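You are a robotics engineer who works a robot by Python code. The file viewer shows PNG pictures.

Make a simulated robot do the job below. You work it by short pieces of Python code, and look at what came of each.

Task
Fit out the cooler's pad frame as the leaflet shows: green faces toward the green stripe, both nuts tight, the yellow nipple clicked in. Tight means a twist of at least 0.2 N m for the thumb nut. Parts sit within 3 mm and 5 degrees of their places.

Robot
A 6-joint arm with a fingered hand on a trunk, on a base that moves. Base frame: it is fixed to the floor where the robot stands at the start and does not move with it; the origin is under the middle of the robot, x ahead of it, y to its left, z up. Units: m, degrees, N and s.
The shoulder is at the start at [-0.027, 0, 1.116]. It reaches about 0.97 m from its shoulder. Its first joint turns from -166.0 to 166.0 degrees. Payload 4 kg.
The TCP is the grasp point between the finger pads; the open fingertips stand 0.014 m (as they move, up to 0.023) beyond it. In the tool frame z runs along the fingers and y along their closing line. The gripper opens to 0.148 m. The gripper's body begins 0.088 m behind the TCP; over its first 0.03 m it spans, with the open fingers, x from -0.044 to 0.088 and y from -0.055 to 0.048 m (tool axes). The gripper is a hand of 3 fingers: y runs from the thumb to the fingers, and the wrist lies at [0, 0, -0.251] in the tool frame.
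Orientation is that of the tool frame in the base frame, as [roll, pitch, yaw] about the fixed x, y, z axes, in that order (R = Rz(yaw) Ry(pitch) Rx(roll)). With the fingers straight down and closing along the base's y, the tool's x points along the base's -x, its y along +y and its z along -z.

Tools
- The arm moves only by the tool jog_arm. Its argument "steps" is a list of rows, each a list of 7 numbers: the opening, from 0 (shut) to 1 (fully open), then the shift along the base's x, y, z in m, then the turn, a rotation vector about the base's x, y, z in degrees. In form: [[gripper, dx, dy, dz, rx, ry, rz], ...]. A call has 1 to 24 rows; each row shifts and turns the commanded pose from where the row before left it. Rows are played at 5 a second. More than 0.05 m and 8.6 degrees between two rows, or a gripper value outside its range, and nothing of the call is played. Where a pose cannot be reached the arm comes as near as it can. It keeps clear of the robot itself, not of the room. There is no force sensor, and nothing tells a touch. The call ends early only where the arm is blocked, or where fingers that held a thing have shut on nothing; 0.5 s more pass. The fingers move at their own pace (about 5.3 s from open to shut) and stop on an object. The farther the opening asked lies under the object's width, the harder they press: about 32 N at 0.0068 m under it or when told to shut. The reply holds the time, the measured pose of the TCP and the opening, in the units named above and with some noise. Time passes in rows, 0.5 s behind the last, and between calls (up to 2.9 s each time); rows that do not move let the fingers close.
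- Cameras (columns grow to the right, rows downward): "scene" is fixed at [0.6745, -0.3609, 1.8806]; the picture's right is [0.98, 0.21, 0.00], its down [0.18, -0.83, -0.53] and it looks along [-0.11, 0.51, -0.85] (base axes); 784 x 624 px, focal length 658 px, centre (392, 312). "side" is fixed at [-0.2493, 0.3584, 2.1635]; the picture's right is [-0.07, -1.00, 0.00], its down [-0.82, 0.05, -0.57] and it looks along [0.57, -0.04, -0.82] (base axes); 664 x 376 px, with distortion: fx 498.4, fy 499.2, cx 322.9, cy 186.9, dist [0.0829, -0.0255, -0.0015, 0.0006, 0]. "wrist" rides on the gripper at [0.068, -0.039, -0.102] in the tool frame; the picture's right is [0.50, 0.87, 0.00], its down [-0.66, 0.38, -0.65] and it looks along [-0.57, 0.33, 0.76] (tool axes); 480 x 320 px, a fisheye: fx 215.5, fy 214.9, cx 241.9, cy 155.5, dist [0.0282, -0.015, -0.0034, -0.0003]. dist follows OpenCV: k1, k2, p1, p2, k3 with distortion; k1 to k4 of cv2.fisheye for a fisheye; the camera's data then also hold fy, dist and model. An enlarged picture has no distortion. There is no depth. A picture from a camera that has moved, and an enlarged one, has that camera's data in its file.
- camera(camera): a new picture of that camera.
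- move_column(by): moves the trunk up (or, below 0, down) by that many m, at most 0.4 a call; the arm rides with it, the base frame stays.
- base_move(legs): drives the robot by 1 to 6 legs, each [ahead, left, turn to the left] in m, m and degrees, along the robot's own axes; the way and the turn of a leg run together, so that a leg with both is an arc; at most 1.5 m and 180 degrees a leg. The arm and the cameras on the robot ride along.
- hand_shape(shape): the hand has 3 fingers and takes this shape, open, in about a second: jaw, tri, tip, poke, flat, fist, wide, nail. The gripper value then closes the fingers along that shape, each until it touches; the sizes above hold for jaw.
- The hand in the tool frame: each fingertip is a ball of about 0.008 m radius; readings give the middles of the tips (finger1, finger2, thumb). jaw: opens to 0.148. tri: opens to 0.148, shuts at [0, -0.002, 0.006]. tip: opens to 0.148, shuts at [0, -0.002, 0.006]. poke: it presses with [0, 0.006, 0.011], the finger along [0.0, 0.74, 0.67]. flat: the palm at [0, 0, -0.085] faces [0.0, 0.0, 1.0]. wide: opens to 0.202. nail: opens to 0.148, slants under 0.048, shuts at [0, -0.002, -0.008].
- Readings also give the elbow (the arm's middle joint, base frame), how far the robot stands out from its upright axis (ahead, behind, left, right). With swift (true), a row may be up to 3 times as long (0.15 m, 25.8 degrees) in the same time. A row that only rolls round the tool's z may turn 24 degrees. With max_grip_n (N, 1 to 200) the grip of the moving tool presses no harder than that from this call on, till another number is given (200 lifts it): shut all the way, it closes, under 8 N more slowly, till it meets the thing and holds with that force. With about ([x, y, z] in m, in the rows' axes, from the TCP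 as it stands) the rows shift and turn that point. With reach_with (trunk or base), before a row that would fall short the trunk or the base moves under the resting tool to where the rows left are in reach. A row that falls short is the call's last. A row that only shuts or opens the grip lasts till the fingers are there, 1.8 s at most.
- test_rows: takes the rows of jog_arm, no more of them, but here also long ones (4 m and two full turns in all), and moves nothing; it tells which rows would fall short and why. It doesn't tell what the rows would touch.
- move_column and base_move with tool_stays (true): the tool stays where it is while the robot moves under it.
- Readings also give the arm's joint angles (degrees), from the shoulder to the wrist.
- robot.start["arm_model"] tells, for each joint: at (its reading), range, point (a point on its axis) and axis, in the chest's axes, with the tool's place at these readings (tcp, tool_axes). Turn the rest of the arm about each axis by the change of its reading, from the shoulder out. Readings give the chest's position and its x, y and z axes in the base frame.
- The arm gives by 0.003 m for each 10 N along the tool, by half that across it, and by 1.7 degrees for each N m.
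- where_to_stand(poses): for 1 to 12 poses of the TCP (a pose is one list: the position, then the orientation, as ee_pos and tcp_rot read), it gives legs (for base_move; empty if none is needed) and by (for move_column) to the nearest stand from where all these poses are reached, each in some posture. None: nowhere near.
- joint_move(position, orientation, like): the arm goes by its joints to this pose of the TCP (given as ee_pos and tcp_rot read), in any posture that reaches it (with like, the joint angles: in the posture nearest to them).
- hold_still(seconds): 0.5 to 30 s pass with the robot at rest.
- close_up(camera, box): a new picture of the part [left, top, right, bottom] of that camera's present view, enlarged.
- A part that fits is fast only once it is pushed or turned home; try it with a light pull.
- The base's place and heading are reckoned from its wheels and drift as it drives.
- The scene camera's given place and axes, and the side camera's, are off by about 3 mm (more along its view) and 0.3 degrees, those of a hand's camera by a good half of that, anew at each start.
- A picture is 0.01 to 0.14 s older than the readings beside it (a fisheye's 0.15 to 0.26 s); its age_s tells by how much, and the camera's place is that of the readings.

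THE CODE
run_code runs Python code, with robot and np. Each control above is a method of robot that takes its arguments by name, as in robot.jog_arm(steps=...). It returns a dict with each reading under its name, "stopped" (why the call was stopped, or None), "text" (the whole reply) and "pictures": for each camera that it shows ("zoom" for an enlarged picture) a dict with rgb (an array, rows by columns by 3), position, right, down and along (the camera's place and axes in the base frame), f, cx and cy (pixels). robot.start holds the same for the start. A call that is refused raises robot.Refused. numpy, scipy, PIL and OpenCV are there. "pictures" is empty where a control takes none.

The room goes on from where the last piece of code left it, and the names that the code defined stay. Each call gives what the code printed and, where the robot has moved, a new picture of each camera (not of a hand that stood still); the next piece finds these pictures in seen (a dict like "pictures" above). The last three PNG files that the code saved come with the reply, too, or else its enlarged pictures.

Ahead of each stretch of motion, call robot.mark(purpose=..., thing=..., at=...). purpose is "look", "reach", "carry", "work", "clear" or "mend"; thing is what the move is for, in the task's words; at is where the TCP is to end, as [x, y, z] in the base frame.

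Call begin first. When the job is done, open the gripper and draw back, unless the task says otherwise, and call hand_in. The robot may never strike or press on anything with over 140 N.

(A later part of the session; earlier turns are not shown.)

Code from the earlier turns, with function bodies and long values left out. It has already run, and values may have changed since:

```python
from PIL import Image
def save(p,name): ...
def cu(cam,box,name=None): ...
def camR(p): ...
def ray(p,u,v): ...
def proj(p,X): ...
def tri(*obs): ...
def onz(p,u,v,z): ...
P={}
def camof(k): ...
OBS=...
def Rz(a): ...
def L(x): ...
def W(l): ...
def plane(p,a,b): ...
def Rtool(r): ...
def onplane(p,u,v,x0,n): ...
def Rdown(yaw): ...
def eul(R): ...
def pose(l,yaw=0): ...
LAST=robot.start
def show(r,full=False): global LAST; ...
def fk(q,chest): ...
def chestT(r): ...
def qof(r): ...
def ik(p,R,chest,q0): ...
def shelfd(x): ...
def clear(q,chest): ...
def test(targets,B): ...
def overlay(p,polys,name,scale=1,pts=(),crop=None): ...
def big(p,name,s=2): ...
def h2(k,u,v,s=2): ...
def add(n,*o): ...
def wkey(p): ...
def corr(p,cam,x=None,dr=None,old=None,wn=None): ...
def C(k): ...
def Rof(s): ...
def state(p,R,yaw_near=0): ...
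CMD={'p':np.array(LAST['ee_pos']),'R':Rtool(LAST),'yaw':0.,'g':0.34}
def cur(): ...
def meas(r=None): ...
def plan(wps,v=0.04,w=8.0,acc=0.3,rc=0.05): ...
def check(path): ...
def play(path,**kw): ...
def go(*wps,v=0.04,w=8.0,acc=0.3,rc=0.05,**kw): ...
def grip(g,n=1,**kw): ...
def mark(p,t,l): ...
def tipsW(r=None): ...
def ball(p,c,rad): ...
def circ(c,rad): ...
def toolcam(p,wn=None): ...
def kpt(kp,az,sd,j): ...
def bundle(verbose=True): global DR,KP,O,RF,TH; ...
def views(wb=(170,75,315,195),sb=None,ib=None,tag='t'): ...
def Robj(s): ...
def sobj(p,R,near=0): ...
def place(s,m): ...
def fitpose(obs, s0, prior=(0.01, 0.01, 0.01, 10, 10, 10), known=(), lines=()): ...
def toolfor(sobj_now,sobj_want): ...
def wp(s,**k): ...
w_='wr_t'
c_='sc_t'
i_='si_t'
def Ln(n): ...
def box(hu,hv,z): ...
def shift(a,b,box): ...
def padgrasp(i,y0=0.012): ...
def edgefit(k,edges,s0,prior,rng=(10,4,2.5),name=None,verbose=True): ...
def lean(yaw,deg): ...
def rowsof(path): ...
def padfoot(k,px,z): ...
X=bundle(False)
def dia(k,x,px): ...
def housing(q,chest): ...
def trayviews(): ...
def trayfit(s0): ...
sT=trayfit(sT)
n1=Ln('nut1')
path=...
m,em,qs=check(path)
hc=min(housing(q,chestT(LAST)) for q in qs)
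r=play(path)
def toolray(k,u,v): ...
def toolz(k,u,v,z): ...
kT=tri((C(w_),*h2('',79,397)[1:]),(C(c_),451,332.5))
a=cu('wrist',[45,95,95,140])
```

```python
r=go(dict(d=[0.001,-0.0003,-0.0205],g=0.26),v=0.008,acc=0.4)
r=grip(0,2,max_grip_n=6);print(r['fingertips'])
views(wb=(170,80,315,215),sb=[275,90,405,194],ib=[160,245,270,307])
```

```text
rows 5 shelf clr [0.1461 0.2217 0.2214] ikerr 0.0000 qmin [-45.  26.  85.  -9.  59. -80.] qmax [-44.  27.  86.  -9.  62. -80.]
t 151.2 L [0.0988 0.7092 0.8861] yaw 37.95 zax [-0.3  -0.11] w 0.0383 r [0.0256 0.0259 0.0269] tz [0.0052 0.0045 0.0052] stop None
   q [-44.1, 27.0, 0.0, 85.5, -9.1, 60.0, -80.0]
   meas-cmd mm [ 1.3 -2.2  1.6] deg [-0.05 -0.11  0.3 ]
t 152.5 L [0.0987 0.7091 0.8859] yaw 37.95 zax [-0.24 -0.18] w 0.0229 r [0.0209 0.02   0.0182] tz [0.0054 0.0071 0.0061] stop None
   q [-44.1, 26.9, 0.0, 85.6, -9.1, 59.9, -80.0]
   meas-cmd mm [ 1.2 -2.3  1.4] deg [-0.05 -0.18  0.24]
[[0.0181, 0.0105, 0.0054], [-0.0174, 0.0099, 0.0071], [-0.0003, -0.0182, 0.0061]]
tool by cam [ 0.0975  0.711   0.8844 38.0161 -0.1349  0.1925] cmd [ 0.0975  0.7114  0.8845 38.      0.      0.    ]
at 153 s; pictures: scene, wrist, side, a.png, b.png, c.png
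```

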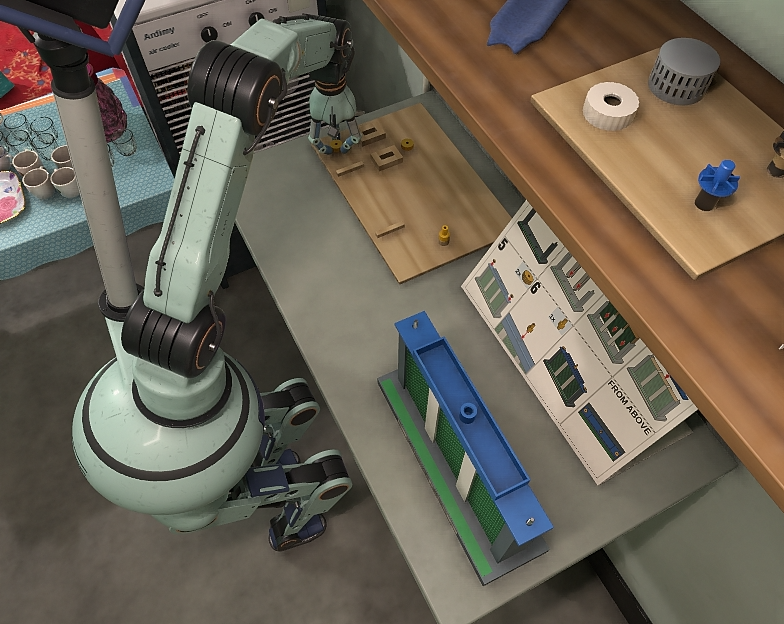

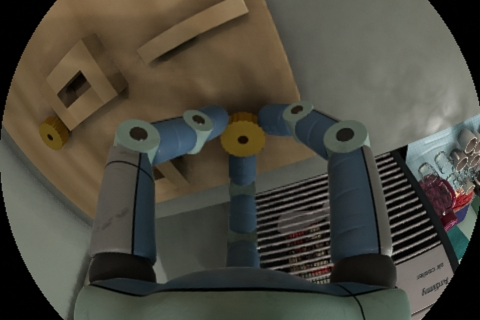

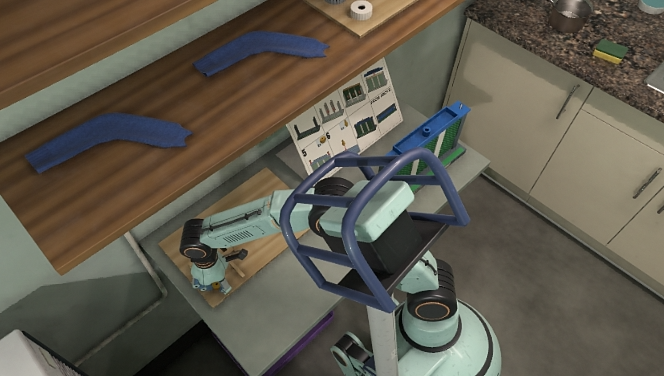

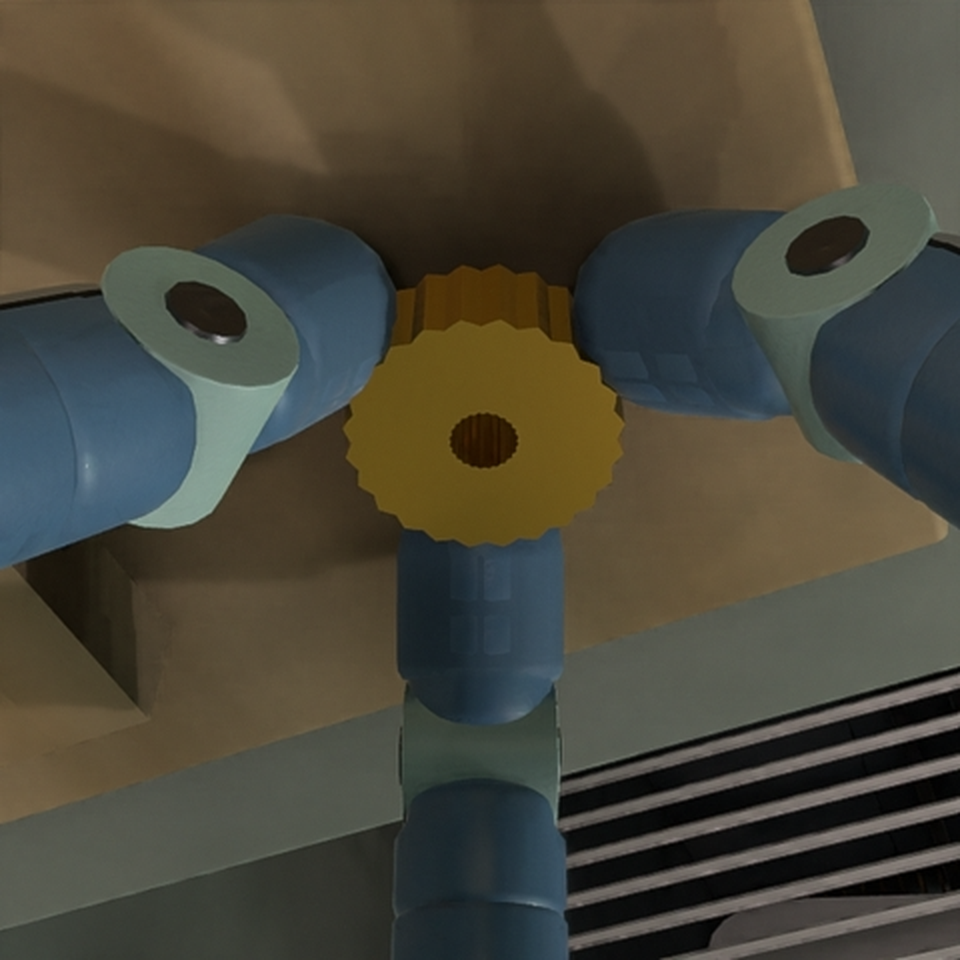

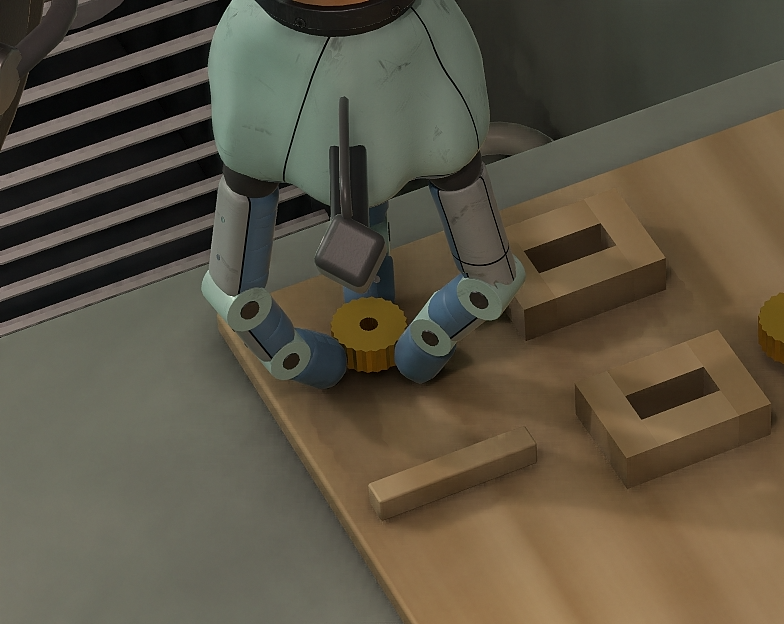

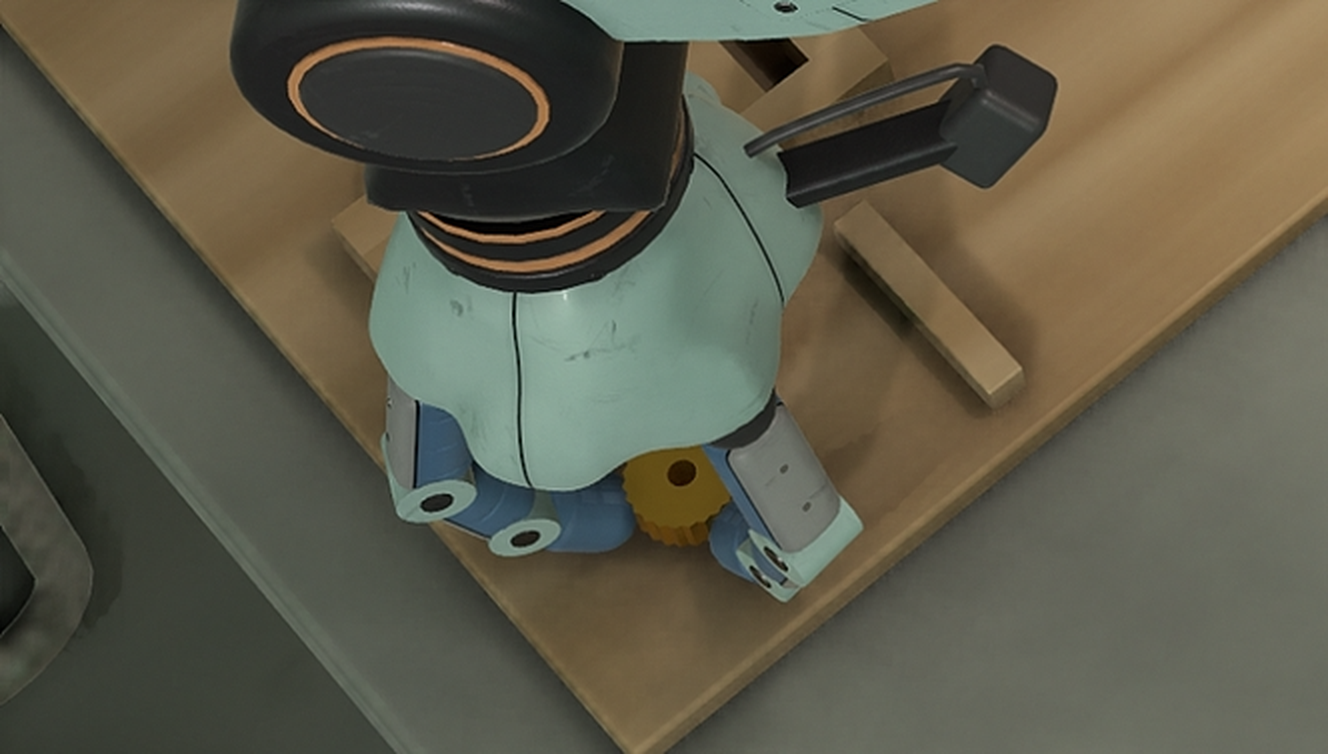

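```python
NUTW=P[w_];print(toolz(*h2(w_,483.5,440),0.002))
S1,S2=Ln('stud1'),Ln('stud2')
mark('carry','first thumb nut',[S1[0],S1[1],1.075])
path=plan([dict(d=[-0.003,-0.002,0.045]),dict(l=[0.005,0.30,1.088],yaw=41),dict(l=[S1[0]-0.001,S1[1]+0.002,1.094]),dict(z=1.082)],v=0.044,acc=0.25,rc=[0.02,0.08,0.012]);m,em,qs=check(path);hc=min(housing(q,chestT(LAST)) for q in qs);print(hc)
assert hc>0.01 and len(path)<=24 and np.abs(qs[:,5]).max()<171
r=play(path);print(r['fingertips'])
views(wb=(170,80,315,215),sb=[352,265,482,369],ib=[335,125,445,187])
```

```text
[-0.0004  0.0005  0.002 ]
rows 18 shelf clr [0.0845 0.0694 0.0692] ikerr 0.0000 qmin [ -45.  -19.   84.   -9.   61. -167.] qmax [ 35.  26. 112.   7.  79. -80.]
0.022154111468247552
t 156.5 L [-0.0017  0.1563  1.0847] yaw 40.95 zax [-0.27  0.16] w 0.0233 r [0.0209 0.0189 0.0182] tz [0.0054 0.0048 0.0061] stop None
   q [35.6, -11.5, 0.0, 104.5, 6.7, 78.0, -167.6]
   meas-cmd mm [-0.5 -3.1  2.7] deg [-0.05  0.16  0.27]
[[0.0181, 0.0105, 0.0054], [-0.016, 0.0101, 0.0048], [-0.0003, -0.0182, 0.0061]]
tool by cam [-0.0024  0.1564  1.0833 40.9365  0.0994  0.3072] cmd [-0.0012  0.1594  1.082  41.      0.      0.    ]
at 157 s; pictures: scene, wrist, side, a.png, b.png, c.png
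```

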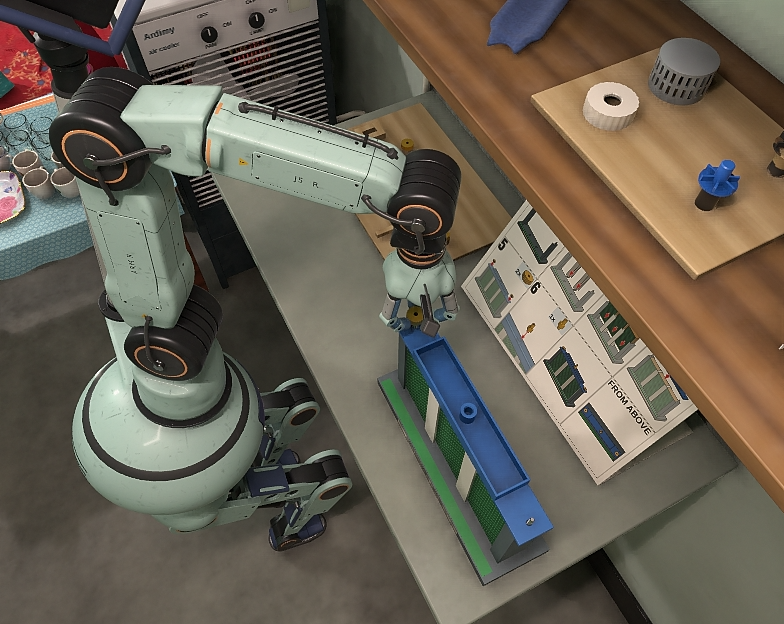

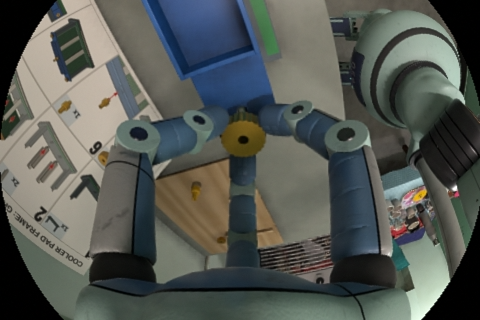

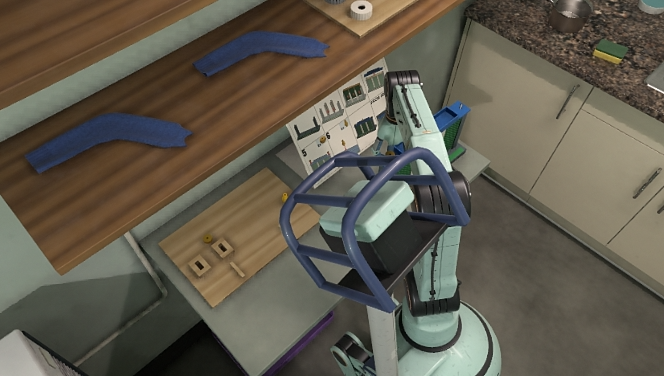

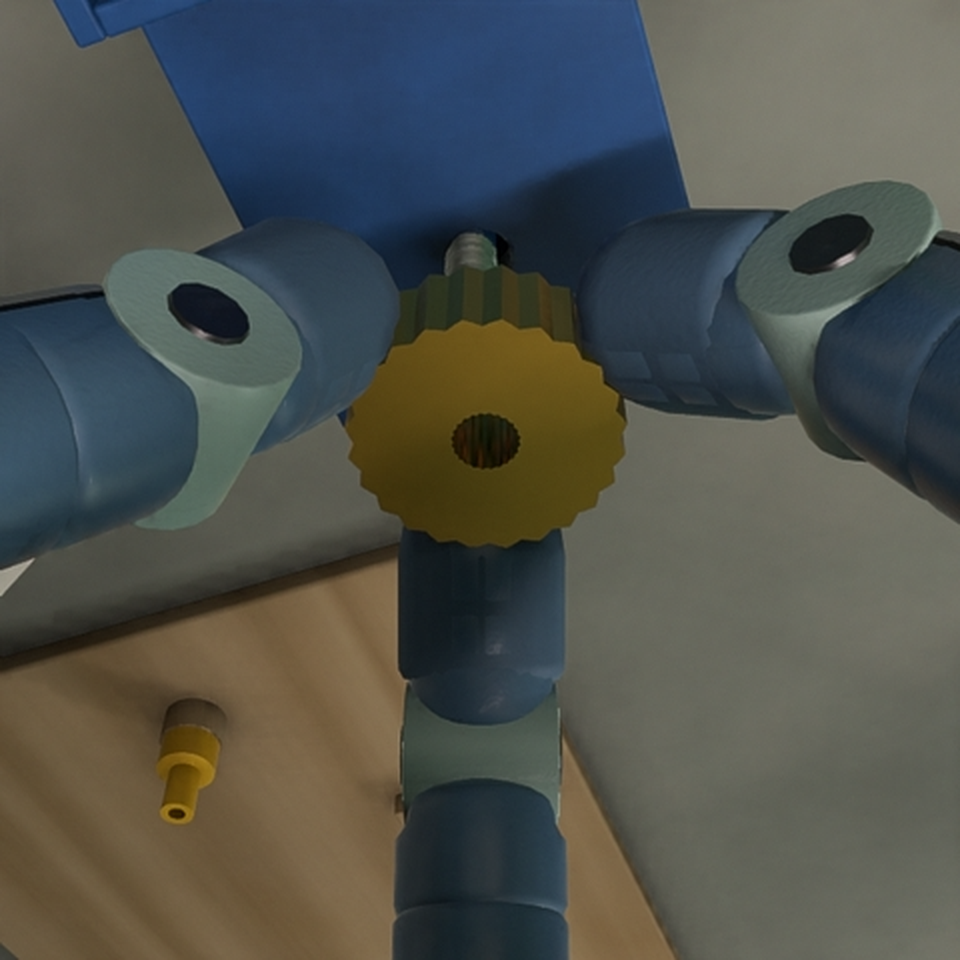

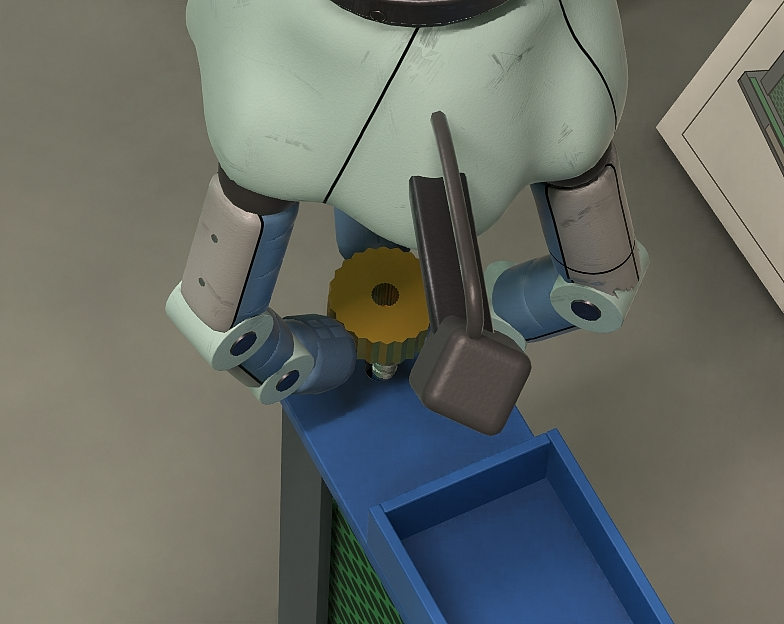

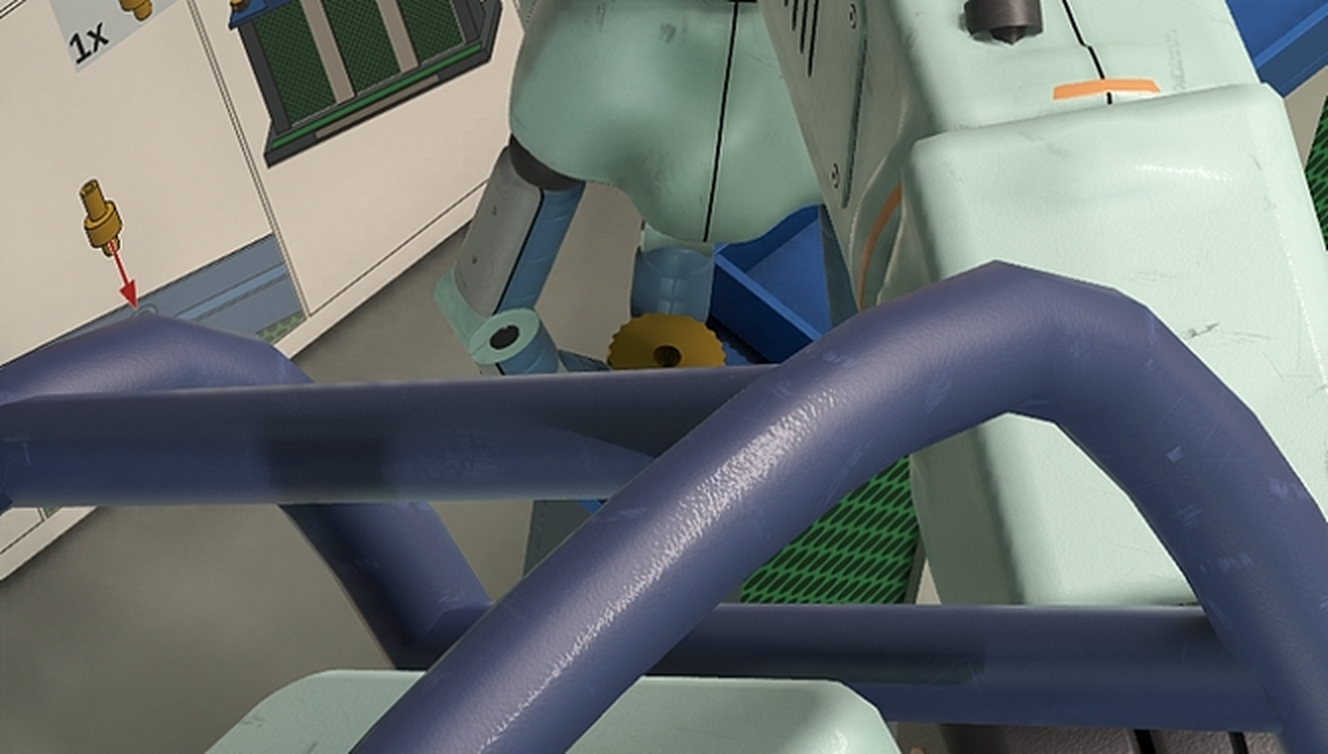

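```python
def tri2(a,b):
    x,e=tri((C(a[0]),*a[1:]),(C(b[0]),*b[1:]));return L(x),e
S1t=tri2(*OBS['stud1'][:2])[0];S2t=tri2(*OBS['stud2'][:2])[0]
nt,e=tri2((c_,385.5,294),h2(i_,667,354.5));print(nt,e,S1t,S2t)
NREF=(P[c_],(385.5,294));NREFS=(P[i_],h2('',667,354.5)[1:])
def track(ref,p,hw=(22,22,22,22)):
    u,v=ref[1];sh=shift(ref[0],p,(int(u)-hw[0],int(v)-hw[1],int(u)+hw[2],int(v)+hw[3]));return u+sh[0],v+sh[1],sh[2]
dd=S1t+[0,0,0.014+0.0015]-nt;print(dd);assert np.abs(dd[:2]).max()<0.004 and -0.009<dd[2]<0
r=go(dict(d=[0.85*dd[0],0.85*dd[1],dd[2]]),v=0.003,acc=0.5)
views(wb=(170,80,315,215),sb=[352,265,482,369],ib=[335,125,445,187])
u,v,q=track(NREF,P[c_]);print(u,v,q,L(onz(C(c_),u,v,S1t[2]+0.0155))-S1t)
```

```text
[-0.0014  0.1563  1.0825] [0.0002 0.0002] [-0.0003  0.1574  1.0613] [ 0.0001 -0.157   1.0615]
[ 0.0011  0.0011 -0.0056]
rows 3 shelf clr [0.0944 0.081  0.0808] ikerr 0.0000 qmin [  35.  -12.  106.    7.   77. -167.] qmax [  35.  -12.  106.    7.   77. -167.]
t 157.4 L [0.0009 0.158  1.0779] yaw 40.95 zax [-0.28  0.02] w 0.0233 r [0.0209 0.0189 0.0182] tz [0.0054 0.0048 0.0061] stop None
   q [35.0, -11.3, 0.0, 105.2, 6.5, 77.1, -167.0]
   meas-cmd mm [ 1.1 -2.4  1.5] deg [-0.05  0.02  0.28]
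tool by cam [-0.0003  0.1586  1.0783 40.9528  0.062   0.2514] cmd [-0.0002  0.1604  1.0764 41.      0.      0.    ]
387.84 297.83 0.93 [0.0004 0.0006 0.0155]
at 157 s; pictures: scene, wrist, side, a.png, b.png, c.png
```

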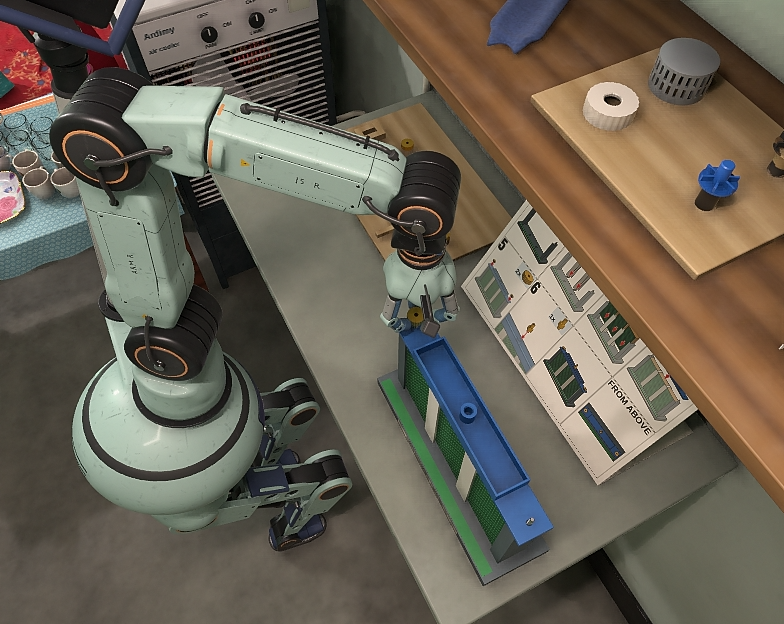

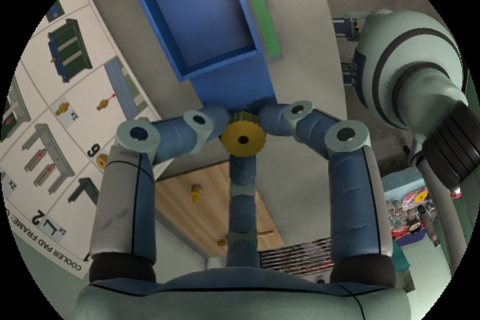

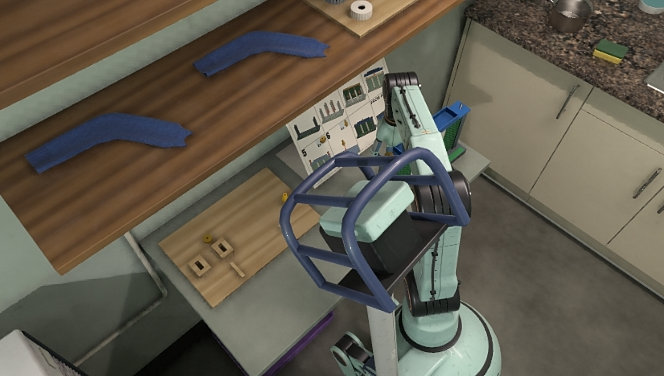

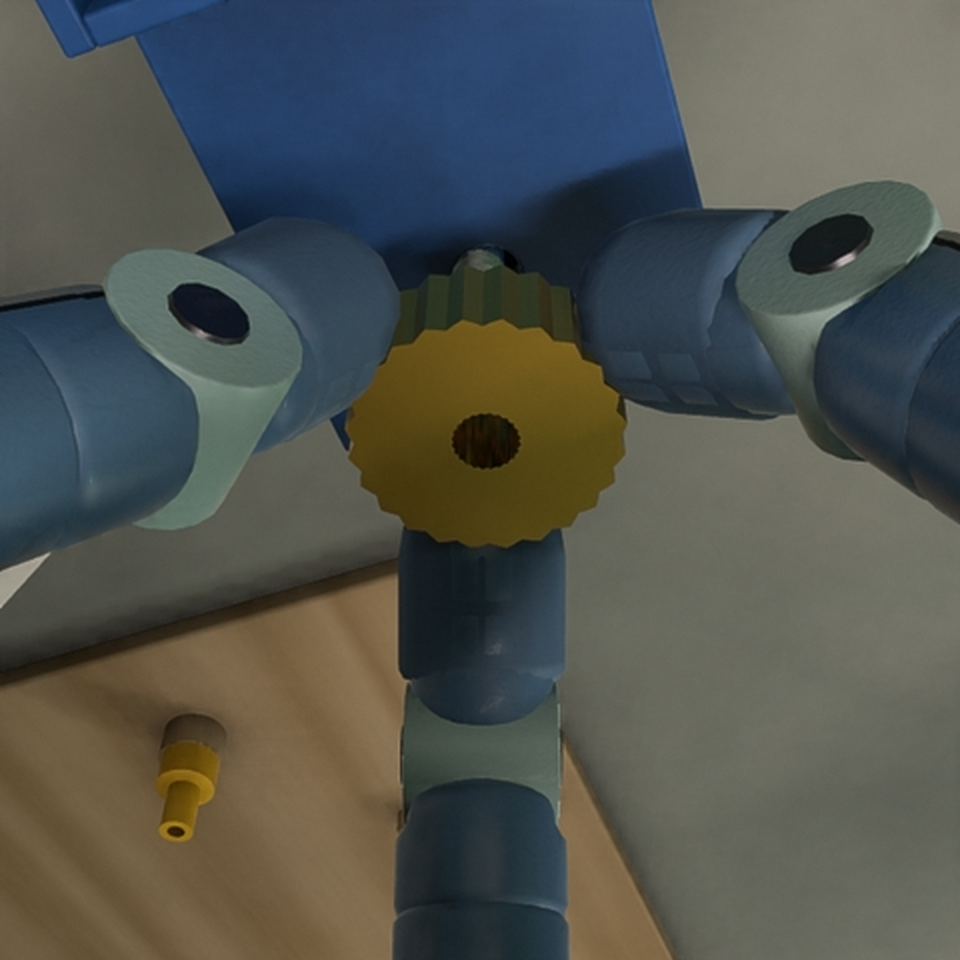

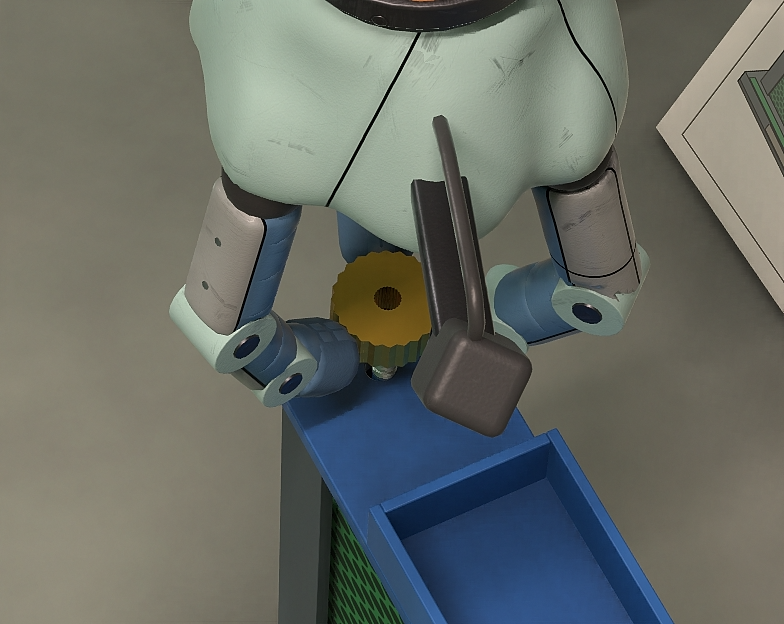

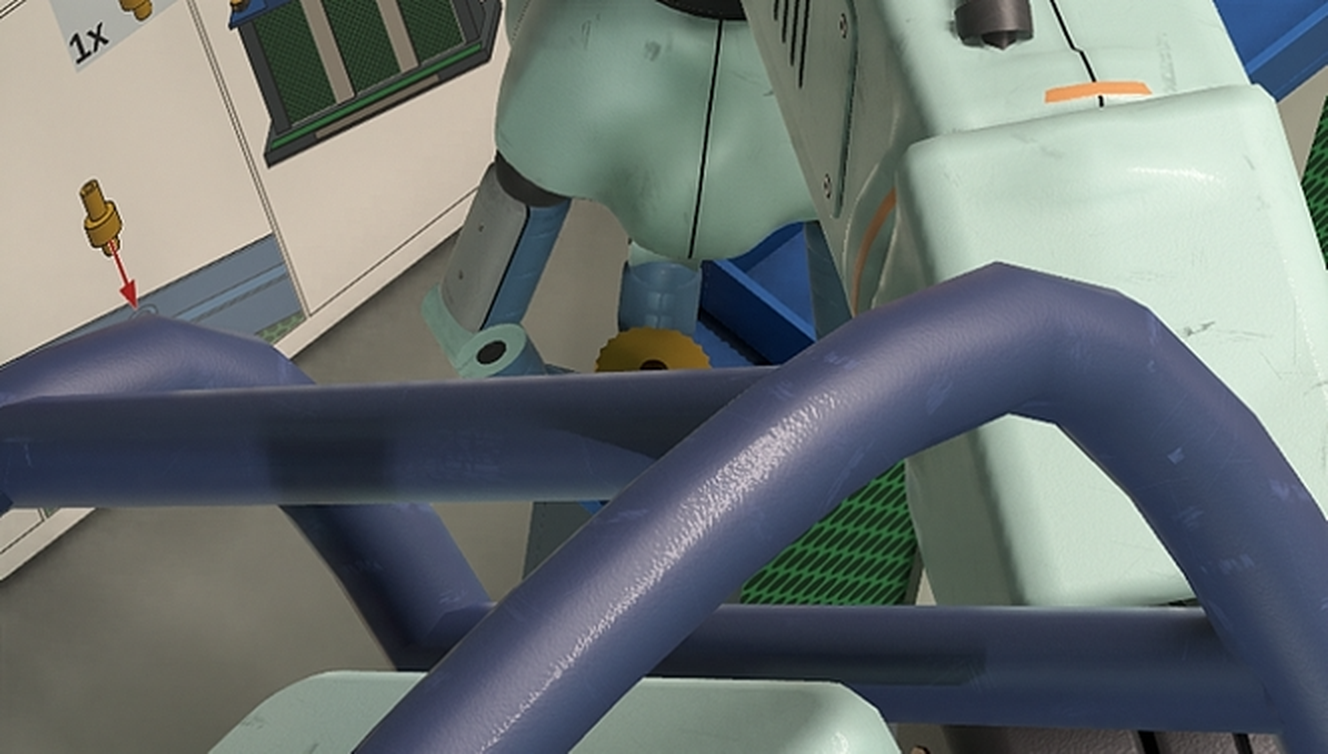

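```python
print(cur(), meas())
print(LAST['text'][:2000])
views((170,80,315,215),[352,265,482,369],[335,125,445,187])
```

```text
[-0.0002  0.1604  1.0764 41.      0.      0.    ] [ 0.0009  0.158   1.0779 40.9492  0.02    0.2821]
time: 157.4
ee_pos: [0.6045, 0.1221, 1.0779]
tcp_rot: [179.8, -0.2, -101.2]
grip_width: 0.0233
shape: tri
fingertips: [[0.0181, 0.0105, 0.0054], [-0.016, 0.0101, 0.0048], [-0.0003, -0.0182, 0.0061]]
joint angles: [35.0, -11.3, 0.0, 105.2, 6.5, 77.1, -167.0]
elbow: [0.2616, 0.1059, 1.3698]
joints allow a turn about the tool's z of: [340.0, 0.0]
trunk travel left (down, up): [-0.147, 0.17]
robot x, y, heading: [0.2661, 0.087, 37.5]
stands out: [0.344, 0.316, 0.33, 0.282]
chest position: [0.2154, 0.0472, 1.0033]
chest axes: [[0.776, 0.5991, -0.1973], [-0.6111, 0.7915, 0.0], [0.1562, 0.1206, 0.9803]]
tool by cam [-0.0003  0.1586  1.0783 40.9528  0.062   0.2514] cmd [-0.0002  0.1604  1.0764 41.      0.      0.    ]
at 157 s; pictures: a.png, b.png, c.png
```

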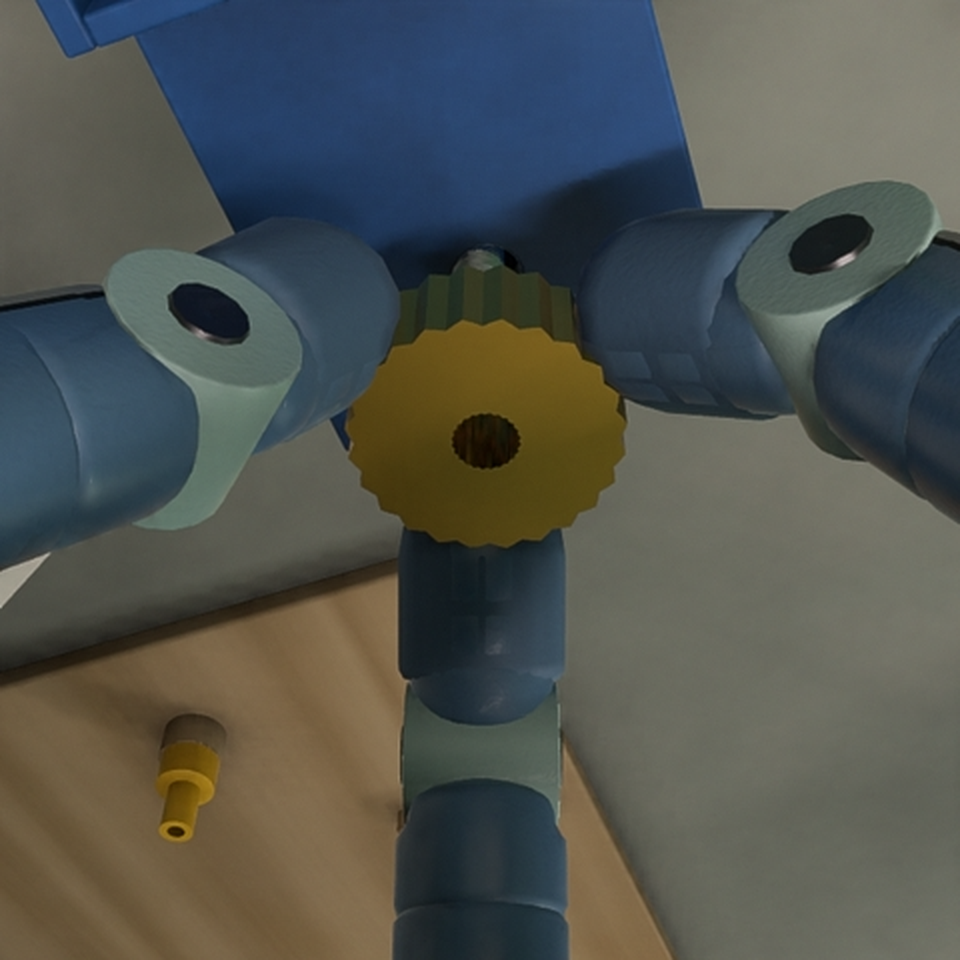

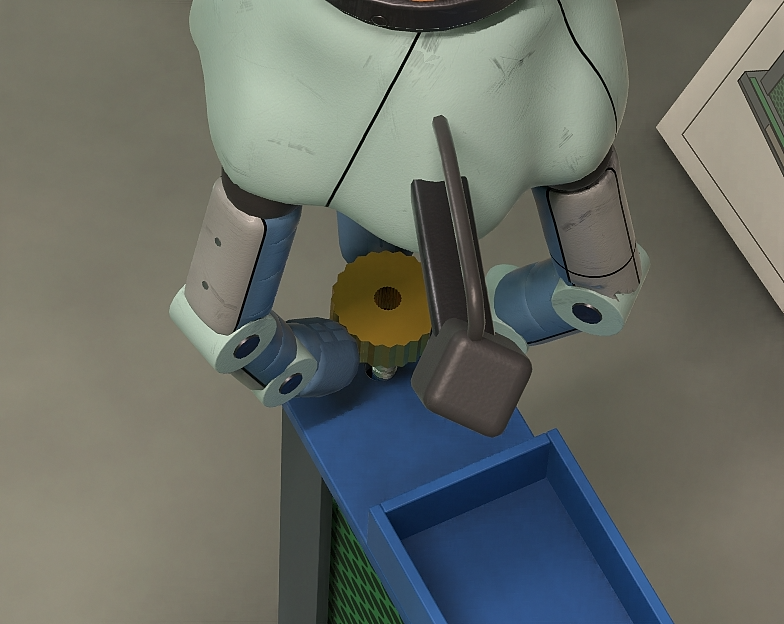

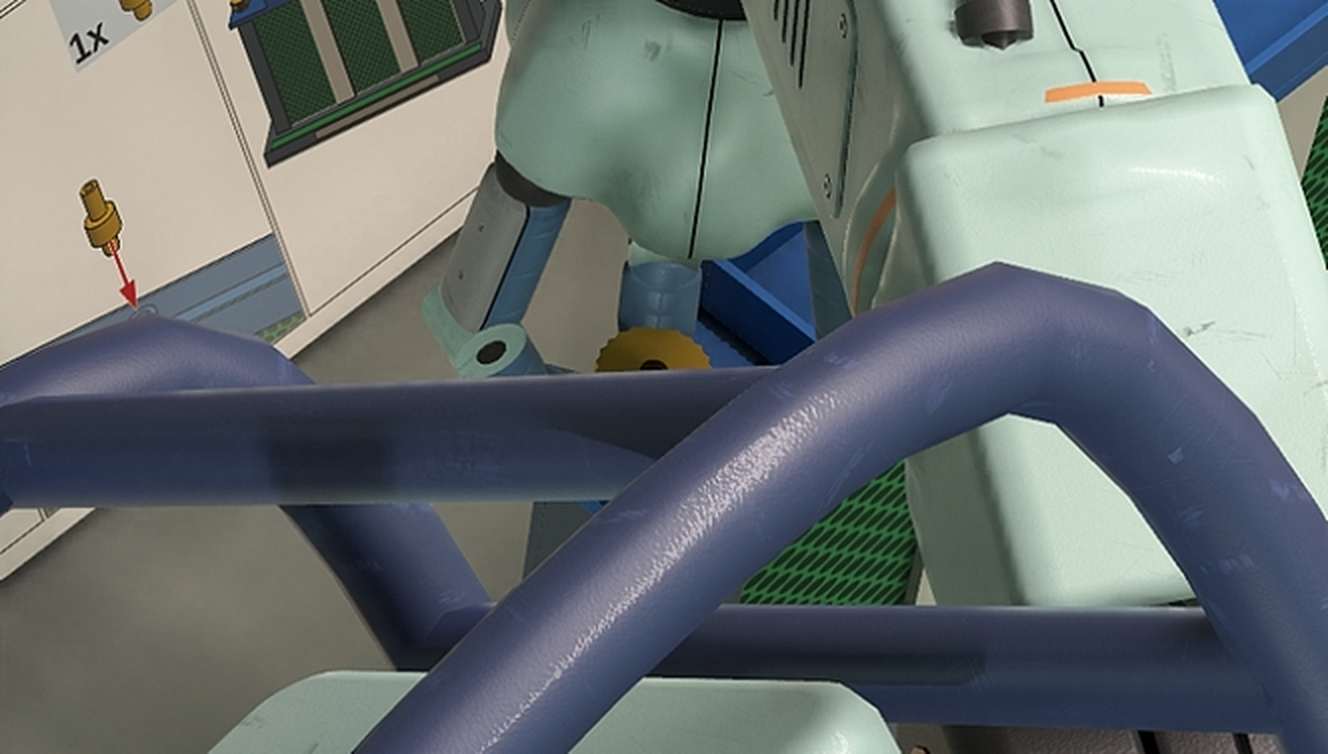

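```python
P['w0']=P['wr_t'];P['s0']=P['sc_t']
mark('carry','first thumb nut',[-0.0003,0.1574,1.073])
go(dict(d=[-0.0003,-0.0005,-0.004]),v=0.002,acc=0.5)
views((170,80,315,215),[352,265,482,369],None)
print('wrist nut shift',shift(P['w0'],P['wr_t'],(205,185,280,255)), 'scene',shift(P['s0'],P['sc_t'],(365,275,410,320)))
print(toolz(*h2('wr_t',485,440),0.002))
```

```text
rows 4 shelf clr [0.0958 0.0832 0.083 ] ikerr 0.0000 qmin [  35.  -12.  106.    7.   76. -167.] qmax [  35.  -12.  107.    7.   76. -167.]
t 158.5 L [0.0006 0.1571 1.0735] yaw 40.95 zax [-0.28  0.02] w 0.0227 r [0.0209 0.0196 0.0182] tz [0.0054 0.0062 0.0061] stop None
   q [34.9, -11.2, 0.0, 105.9, 6.5, 76.3, -167.1]
   meas-cmd mm [ 1.1 -2.8  1.1] deg [-0.05  0.02  0.28]
tool by cam [-0.0001  0.1589  1.0725 41.055   0.1264  0.2532] cmd [-0.0005  0.1599  1.0724 41.      0.      0.    ]
wrist nut shift [0.55 0.42 0.97] scene [-0.65 11.    0.93]
[-0.0003  0.0006  0.002 ]
at 159 s; pictures: scene, wrist, side, a.png, b.png
```

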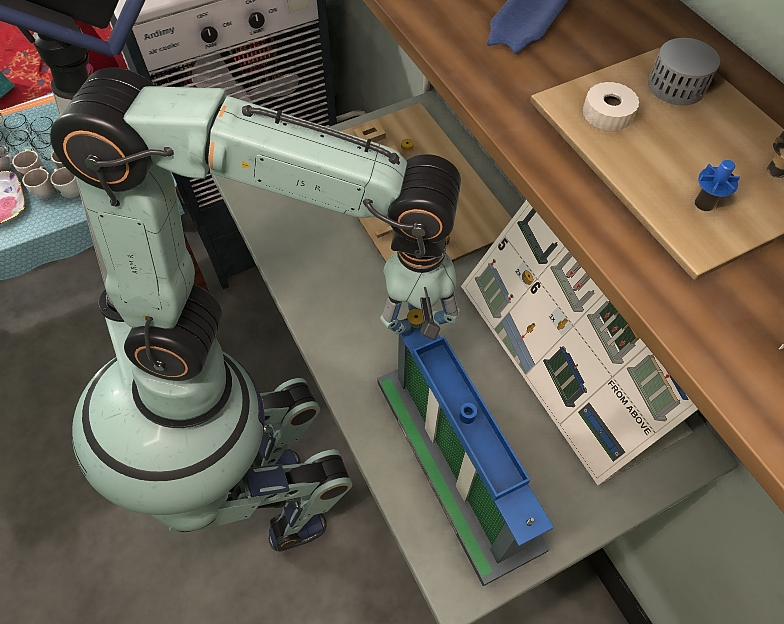

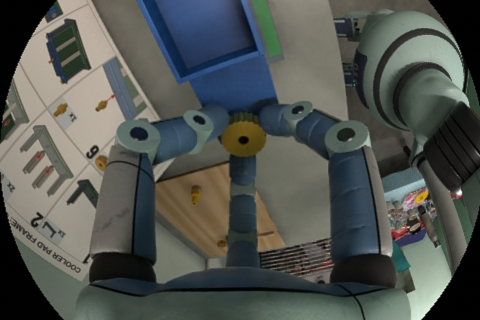

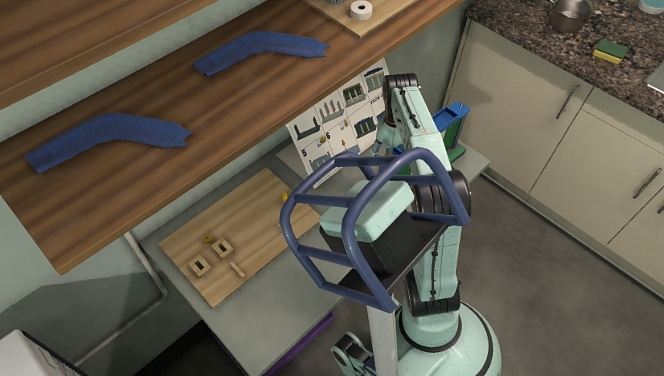

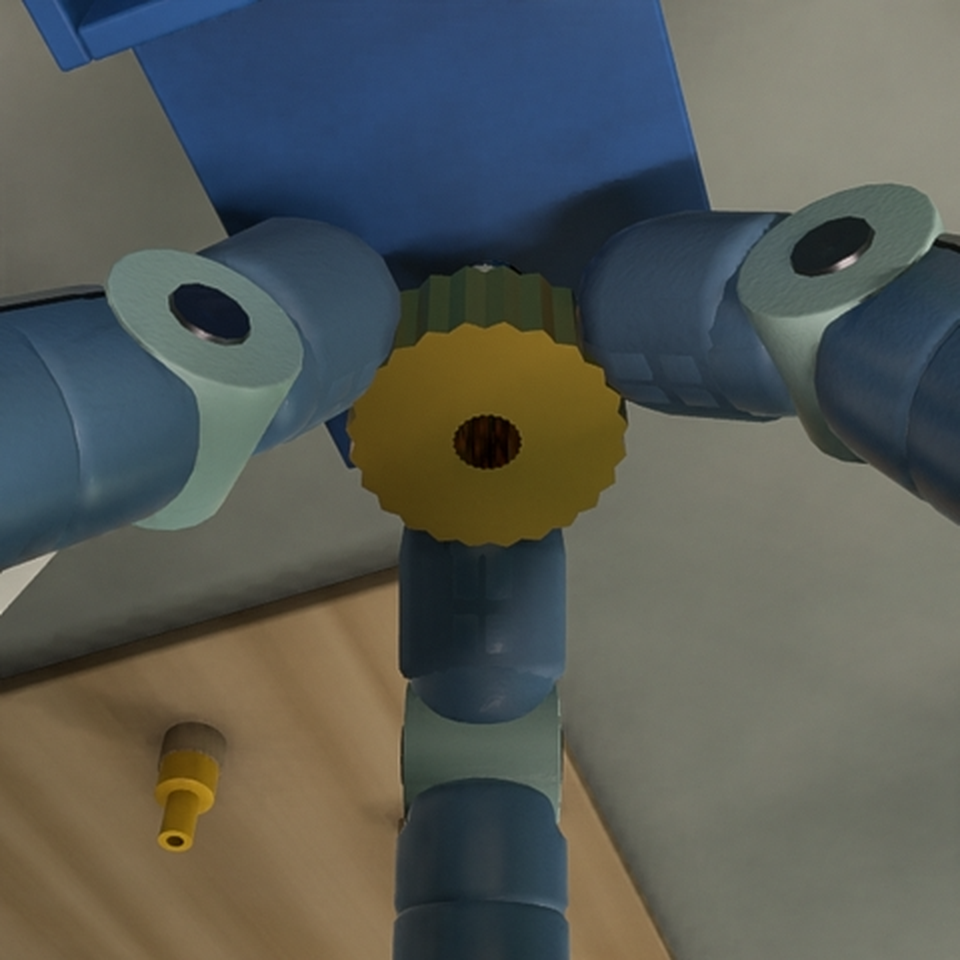

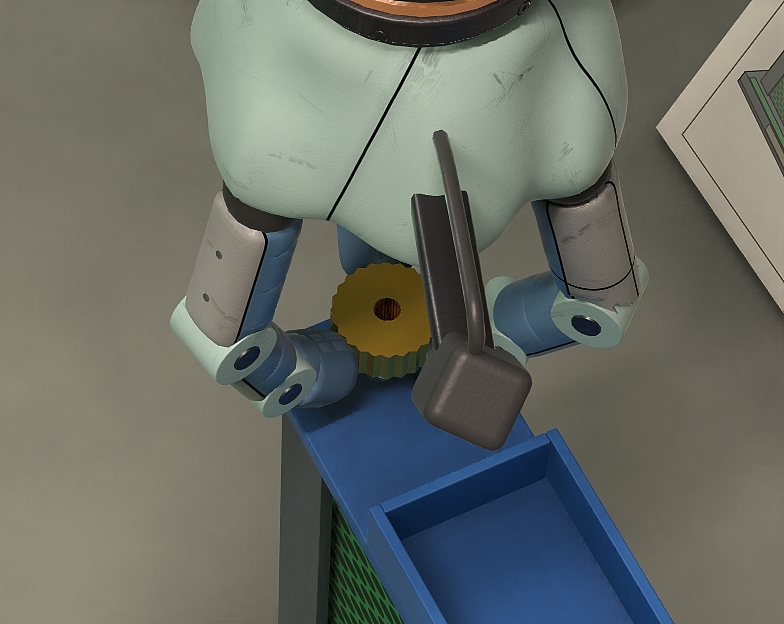

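```python
go(dict(d=[0,0,-0.003]),v=0.002,acc=0.5)
views((170,80,315,215),[352,265,482,369],None)
print('wrist nut shift',shift(P['w0'],P['wr_t'],(205,185,280,255)), 'scene',shift(P['s0'],P['sc_t'],(365,275,410,320)),'cam body',shift(P['s0'],P['sc_t'],(425,300,520,400)))
```

```text
rows 3 shelf clr [0.0977 0.0858 0.0857] ikerr 0.0000 qmin [  35.  -12.  107.    7.   75. -167.] qmax [  35.  -12.  107.    7.   76. -167.]
t 159.3 L [0.0002 0.1578 1.0699] yaw 40.95 zax [-0.28  0.02] w 0.0225 r [0.019  0.0196 0.0182] tz [0.005  0.0062 0.0061] stop None
   q [34.9, -11.2, 0.0, 106.4, 6.5, 75.8, -167.2]
   meas-cmd mm [ 0.8 -2.1  0.5] deg [-0.05  0.02  0.28]
tool by cam [ 0.0004  0.157   1.0702 40.8959  0.0647  0.2716] cmd [-0.0005  0.1599  1.0694 41.      0.      0.    ]
wrist nut shift [0.85 0.88 0.98] scene [-2.17 18.86  0.88] cam body [-2.15 21.49  0.88]
at 159 s; pictures: scene, wrist, side, a.png, b.png
```

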